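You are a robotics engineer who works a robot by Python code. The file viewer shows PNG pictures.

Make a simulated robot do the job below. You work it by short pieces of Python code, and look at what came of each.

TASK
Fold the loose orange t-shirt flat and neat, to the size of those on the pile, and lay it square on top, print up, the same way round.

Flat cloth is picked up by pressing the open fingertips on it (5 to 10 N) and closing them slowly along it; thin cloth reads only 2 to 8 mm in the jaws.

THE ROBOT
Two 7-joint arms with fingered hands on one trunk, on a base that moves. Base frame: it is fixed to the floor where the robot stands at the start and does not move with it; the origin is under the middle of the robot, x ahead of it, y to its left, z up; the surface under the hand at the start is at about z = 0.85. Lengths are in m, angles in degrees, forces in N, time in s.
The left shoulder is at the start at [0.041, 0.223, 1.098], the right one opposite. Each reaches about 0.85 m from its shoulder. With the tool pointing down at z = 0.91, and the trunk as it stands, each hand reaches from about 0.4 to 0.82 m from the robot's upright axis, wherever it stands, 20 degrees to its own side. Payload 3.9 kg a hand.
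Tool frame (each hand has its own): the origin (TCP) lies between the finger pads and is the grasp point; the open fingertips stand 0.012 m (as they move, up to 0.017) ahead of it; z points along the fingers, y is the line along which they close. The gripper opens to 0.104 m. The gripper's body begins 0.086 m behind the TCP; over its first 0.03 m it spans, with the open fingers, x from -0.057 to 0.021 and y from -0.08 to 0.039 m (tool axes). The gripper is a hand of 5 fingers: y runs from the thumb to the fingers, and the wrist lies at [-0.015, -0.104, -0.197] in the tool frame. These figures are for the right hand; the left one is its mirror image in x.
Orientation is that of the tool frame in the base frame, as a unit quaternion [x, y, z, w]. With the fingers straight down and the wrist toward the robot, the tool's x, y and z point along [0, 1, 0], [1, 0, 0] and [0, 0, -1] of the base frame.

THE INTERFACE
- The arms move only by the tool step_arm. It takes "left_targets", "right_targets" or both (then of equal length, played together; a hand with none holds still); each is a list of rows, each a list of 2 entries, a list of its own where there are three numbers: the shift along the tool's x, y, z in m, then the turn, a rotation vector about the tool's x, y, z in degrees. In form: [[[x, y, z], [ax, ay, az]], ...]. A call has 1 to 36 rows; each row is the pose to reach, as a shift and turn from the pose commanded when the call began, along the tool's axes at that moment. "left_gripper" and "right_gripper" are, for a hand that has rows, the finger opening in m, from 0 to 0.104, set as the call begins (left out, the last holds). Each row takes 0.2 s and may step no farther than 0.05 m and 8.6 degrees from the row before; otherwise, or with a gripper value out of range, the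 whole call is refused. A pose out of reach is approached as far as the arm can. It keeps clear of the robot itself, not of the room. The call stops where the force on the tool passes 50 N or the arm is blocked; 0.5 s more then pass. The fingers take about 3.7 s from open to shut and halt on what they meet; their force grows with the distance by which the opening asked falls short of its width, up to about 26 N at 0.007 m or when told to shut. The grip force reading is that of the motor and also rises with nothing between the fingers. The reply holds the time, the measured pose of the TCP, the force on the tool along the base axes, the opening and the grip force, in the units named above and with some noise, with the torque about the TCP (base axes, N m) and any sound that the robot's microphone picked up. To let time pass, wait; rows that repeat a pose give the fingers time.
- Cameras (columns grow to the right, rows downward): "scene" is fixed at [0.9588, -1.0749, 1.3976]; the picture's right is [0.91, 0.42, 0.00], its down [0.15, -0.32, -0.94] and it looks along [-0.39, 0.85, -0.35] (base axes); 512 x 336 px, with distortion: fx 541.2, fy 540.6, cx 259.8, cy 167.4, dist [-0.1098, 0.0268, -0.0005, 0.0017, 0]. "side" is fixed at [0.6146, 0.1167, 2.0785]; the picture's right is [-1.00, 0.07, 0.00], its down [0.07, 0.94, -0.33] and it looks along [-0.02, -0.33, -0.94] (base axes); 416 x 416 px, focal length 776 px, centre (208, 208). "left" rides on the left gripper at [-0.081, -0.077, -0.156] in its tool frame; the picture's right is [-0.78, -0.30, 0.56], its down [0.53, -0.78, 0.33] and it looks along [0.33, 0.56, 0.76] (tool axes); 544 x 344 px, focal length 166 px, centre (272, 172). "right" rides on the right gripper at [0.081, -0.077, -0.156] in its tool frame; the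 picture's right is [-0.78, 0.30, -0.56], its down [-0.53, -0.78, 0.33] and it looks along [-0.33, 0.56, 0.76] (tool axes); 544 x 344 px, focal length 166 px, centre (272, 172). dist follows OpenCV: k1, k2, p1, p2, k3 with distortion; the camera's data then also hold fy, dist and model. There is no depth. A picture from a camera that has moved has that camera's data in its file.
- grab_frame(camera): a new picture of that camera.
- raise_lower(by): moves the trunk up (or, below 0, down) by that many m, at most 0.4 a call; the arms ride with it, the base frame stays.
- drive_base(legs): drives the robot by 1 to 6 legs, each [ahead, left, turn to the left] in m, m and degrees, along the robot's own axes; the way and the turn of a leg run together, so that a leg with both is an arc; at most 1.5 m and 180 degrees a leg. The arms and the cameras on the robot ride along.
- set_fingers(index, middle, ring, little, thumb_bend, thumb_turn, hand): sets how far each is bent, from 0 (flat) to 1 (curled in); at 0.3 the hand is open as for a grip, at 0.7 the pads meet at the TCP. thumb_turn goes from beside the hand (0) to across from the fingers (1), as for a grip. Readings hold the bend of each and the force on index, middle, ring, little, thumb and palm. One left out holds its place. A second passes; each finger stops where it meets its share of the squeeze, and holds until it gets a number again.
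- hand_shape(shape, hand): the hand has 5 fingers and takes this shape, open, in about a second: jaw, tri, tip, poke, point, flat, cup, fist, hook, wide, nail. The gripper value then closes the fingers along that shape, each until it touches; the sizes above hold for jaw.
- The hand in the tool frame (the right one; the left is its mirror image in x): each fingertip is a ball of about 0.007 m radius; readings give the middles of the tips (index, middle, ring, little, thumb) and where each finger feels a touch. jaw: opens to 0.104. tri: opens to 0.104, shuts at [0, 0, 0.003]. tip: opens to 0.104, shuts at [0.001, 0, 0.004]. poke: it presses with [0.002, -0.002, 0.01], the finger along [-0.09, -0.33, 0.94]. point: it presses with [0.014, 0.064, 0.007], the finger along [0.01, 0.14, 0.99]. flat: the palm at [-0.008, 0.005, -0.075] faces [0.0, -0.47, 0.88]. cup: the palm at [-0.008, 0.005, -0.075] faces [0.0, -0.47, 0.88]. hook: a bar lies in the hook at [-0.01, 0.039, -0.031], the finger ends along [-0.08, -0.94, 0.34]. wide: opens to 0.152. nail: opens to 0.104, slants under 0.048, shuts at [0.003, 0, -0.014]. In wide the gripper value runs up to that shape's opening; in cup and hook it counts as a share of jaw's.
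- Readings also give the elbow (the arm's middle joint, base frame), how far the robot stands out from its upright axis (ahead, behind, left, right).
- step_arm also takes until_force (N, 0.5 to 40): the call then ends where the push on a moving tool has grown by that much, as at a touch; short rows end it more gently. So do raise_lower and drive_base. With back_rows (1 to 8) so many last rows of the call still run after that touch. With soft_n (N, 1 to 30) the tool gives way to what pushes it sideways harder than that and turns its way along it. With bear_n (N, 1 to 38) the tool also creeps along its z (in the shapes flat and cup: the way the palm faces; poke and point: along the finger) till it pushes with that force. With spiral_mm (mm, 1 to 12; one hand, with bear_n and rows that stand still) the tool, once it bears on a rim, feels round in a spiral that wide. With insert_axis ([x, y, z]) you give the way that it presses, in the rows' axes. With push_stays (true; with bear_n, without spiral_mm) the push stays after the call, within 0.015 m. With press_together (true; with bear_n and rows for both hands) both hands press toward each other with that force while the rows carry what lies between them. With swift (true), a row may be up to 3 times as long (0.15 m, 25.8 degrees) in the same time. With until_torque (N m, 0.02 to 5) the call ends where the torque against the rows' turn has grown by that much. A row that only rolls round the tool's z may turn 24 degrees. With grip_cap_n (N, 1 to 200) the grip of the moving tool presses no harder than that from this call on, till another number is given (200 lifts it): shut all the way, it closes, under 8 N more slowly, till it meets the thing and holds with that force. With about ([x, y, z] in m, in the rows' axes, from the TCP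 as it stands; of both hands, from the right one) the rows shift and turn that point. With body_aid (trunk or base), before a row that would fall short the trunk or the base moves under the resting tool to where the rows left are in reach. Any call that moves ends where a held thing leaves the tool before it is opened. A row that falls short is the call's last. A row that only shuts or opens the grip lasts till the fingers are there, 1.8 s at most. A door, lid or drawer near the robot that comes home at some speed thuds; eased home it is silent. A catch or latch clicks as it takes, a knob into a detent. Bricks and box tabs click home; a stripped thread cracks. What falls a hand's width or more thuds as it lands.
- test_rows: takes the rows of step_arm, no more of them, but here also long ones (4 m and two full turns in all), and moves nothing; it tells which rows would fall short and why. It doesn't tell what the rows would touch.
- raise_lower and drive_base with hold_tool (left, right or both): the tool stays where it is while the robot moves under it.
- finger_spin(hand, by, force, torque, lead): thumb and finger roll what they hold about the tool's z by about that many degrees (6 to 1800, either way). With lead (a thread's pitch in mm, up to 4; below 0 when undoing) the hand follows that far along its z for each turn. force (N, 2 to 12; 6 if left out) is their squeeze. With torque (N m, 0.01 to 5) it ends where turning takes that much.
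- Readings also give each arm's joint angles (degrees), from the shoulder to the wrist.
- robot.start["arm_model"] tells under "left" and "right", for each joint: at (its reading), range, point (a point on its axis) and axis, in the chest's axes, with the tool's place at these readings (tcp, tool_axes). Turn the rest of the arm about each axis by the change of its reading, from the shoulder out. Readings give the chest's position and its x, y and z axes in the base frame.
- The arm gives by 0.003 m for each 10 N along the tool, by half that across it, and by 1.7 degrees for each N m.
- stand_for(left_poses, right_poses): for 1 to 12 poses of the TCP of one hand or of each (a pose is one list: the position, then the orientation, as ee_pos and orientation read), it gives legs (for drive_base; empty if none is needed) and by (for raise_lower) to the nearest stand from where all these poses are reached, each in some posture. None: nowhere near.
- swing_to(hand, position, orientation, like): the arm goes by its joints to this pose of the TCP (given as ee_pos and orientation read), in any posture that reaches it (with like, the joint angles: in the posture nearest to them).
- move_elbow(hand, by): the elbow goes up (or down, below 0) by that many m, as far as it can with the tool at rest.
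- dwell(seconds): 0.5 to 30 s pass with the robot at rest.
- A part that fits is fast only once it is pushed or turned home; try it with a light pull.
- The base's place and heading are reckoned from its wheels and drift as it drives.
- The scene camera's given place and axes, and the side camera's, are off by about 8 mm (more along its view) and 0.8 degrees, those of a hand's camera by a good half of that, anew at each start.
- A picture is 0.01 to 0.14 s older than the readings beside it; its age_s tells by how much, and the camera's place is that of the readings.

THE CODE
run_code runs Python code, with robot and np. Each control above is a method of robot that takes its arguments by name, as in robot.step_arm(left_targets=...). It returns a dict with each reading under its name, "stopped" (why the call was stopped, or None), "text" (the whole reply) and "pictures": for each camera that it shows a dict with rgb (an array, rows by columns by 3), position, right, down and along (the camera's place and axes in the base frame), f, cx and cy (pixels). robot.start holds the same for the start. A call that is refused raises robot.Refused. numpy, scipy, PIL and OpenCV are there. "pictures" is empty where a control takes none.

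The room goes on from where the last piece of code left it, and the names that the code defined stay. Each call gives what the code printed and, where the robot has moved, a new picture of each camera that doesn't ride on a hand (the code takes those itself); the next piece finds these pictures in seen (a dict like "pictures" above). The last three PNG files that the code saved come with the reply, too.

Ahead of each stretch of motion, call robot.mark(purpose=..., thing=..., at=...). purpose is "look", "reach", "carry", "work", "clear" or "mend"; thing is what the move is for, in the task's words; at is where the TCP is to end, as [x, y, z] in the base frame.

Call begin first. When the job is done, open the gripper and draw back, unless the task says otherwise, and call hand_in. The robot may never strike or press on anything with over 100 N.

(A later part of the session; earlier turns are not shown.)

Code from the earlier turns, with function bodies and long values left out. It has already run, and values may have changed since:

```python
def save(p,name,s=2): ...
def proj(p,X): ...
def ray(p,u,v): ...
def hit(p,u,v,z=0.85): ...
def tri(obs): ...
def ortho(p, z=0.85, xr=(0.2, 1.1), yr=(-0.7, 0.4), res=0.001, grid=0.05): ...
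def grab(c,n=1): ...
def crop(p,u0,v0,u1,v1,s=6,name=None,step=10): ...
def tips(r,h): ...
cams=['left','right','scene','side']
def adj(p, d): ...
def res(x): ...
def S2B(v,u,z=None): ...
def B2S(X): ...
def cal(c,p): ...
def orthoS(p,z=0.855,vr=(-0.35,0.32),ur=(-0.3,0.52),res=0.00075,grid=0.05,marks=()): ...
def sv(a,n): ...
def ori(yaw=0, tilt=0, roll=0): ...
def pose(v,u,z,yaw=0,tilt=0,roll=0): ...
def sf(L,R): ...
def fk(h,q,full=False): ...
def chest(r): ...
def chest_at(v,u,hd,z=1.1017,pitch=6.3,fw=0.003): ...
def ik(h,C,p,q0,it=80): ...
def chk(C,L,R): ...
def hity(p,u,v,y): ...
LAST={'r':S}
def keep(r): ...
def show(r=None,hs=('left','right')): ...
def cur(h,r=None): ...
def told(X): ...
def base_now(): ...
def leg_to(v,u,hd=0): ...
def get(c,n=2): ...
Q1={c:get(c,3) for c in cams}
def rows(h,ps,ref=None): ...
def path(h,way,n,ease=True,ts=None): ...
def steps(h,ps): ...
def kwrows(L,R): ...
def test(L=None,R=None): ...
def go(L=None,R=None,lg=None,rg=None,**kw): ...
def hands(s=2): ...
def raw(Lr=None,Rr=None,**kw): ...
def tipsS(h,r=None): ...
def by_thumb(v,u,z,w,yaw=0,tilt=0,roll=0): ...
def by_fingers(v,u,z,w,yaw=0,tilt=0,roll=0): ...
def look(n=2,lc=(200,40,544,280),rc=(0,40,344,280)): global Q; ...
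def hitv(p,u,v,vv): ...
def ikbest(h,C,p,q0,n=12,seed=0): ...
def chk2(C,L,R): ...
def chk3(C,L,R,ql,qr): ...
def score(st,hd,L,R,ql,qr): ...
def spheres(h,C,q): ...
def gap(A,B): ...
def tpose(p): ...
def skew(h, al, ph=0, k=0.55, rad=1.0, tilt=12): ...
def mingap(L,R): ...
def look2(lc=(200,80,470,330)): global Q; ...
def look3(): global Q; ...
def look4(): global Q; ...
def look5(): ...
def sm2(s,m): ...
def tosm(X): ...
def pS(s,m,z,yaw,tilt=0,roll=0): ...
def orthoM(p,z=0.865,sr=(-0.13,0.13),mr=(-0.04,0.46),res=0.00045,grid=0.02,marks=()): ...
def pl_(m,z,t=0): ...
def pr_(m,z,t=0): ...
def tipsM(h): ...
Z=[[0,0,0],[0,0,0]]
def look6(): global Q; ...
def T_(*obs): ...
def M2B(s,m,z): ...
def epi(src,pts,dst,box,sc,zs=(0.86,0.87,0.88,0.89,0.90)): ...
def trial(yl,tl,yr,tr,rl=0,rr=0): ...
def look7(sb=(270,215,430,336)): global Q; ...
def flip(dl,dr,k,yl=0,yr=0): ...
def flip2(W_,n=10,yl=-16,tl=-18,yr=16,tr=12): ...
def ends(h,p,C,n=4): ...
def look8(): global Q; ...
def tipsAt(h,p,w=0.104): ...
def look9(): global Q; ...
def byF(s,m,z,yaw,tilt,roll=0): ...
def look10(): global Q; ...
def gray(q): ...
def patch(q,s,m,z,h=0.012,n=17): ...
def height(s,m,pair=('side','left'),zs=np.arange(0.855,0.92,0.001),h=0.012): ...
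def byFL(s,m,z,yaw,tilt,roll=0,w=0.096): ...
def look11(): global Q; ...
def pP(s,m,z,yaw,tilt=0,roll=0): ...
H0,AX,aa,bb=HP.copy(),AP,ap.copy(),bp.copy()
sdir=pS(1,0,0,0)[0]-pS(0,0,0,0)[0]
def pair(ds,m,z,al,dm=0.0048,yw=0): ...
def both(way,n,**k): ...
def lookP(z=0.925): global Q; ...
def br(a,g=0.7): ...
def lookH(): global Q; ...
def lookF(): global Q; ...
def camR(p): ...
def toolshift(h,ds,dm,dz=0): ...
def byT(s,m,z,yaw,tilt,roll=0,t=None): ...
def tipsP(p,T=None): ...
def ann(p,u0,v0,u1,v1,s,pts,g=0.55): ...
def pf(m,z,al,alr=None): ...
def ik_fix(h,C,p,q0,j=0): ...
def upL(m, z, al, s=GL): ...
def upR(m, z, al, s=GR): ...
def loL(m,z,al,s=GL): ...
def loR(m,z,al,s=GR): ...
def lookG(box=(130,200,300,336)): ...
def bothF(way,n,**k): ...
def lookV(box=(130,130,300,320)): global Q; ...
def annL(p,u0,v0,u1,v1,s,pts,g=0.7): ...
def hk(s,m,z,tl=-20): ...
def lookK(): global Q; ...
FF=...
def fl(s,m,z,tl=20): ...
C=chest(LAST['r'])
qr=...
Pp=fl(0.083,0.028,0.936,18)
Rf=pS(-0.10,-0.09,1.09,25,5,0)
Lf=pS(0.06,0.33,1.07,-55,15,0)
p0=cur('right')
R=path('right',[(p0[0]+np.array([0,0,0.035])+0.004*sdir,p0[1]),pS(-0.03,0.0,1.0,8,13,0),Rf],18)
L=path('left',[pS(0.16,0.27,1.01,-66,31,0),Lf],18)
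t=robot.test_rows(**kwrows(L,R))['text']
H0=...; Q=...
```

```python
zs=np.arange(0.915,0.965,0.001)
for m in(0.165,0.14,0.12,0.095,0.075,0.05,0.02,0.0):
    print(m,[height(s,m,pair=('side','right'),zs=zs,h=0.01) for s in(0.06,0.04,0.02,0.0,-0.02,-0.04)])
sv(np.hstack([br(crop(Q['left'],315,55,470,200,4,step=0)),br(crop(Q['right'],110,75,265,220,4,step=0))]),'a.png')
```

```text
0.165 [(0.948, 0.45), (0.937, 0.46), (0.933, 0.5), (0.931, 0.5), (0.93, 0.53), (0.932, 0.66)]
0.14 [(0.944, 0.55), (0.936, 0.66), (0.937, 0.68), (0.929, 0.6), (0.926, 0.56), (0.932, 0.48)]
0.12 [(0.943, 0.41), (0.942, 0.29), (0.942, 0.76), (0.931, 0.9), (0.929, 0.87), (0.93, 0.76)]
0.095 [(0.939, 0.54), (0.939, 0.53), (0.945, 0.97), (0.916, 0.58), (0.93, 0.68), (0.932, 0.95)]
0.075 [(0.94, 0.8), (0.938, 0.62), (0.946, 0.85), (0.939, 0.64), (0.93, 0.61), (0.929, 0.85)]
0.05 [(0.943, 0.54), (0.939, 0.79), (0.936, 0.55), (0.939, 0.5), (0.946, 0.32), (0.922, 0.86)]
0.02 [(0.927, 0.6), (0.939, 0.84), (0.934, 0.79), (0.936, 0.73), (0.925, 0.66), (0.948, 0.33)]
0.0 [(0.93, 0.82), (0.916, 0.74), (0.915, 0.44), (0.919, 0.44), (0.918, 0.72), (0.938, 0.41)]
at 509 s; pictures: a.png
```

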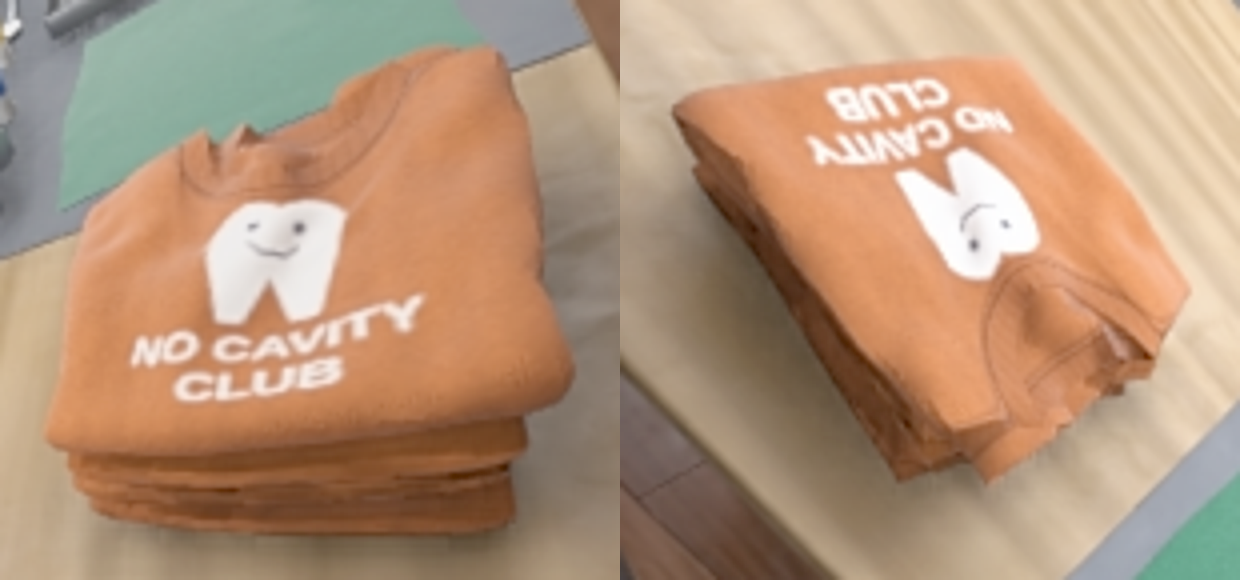

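Request:
hand_in()

```text
Handed in.
```

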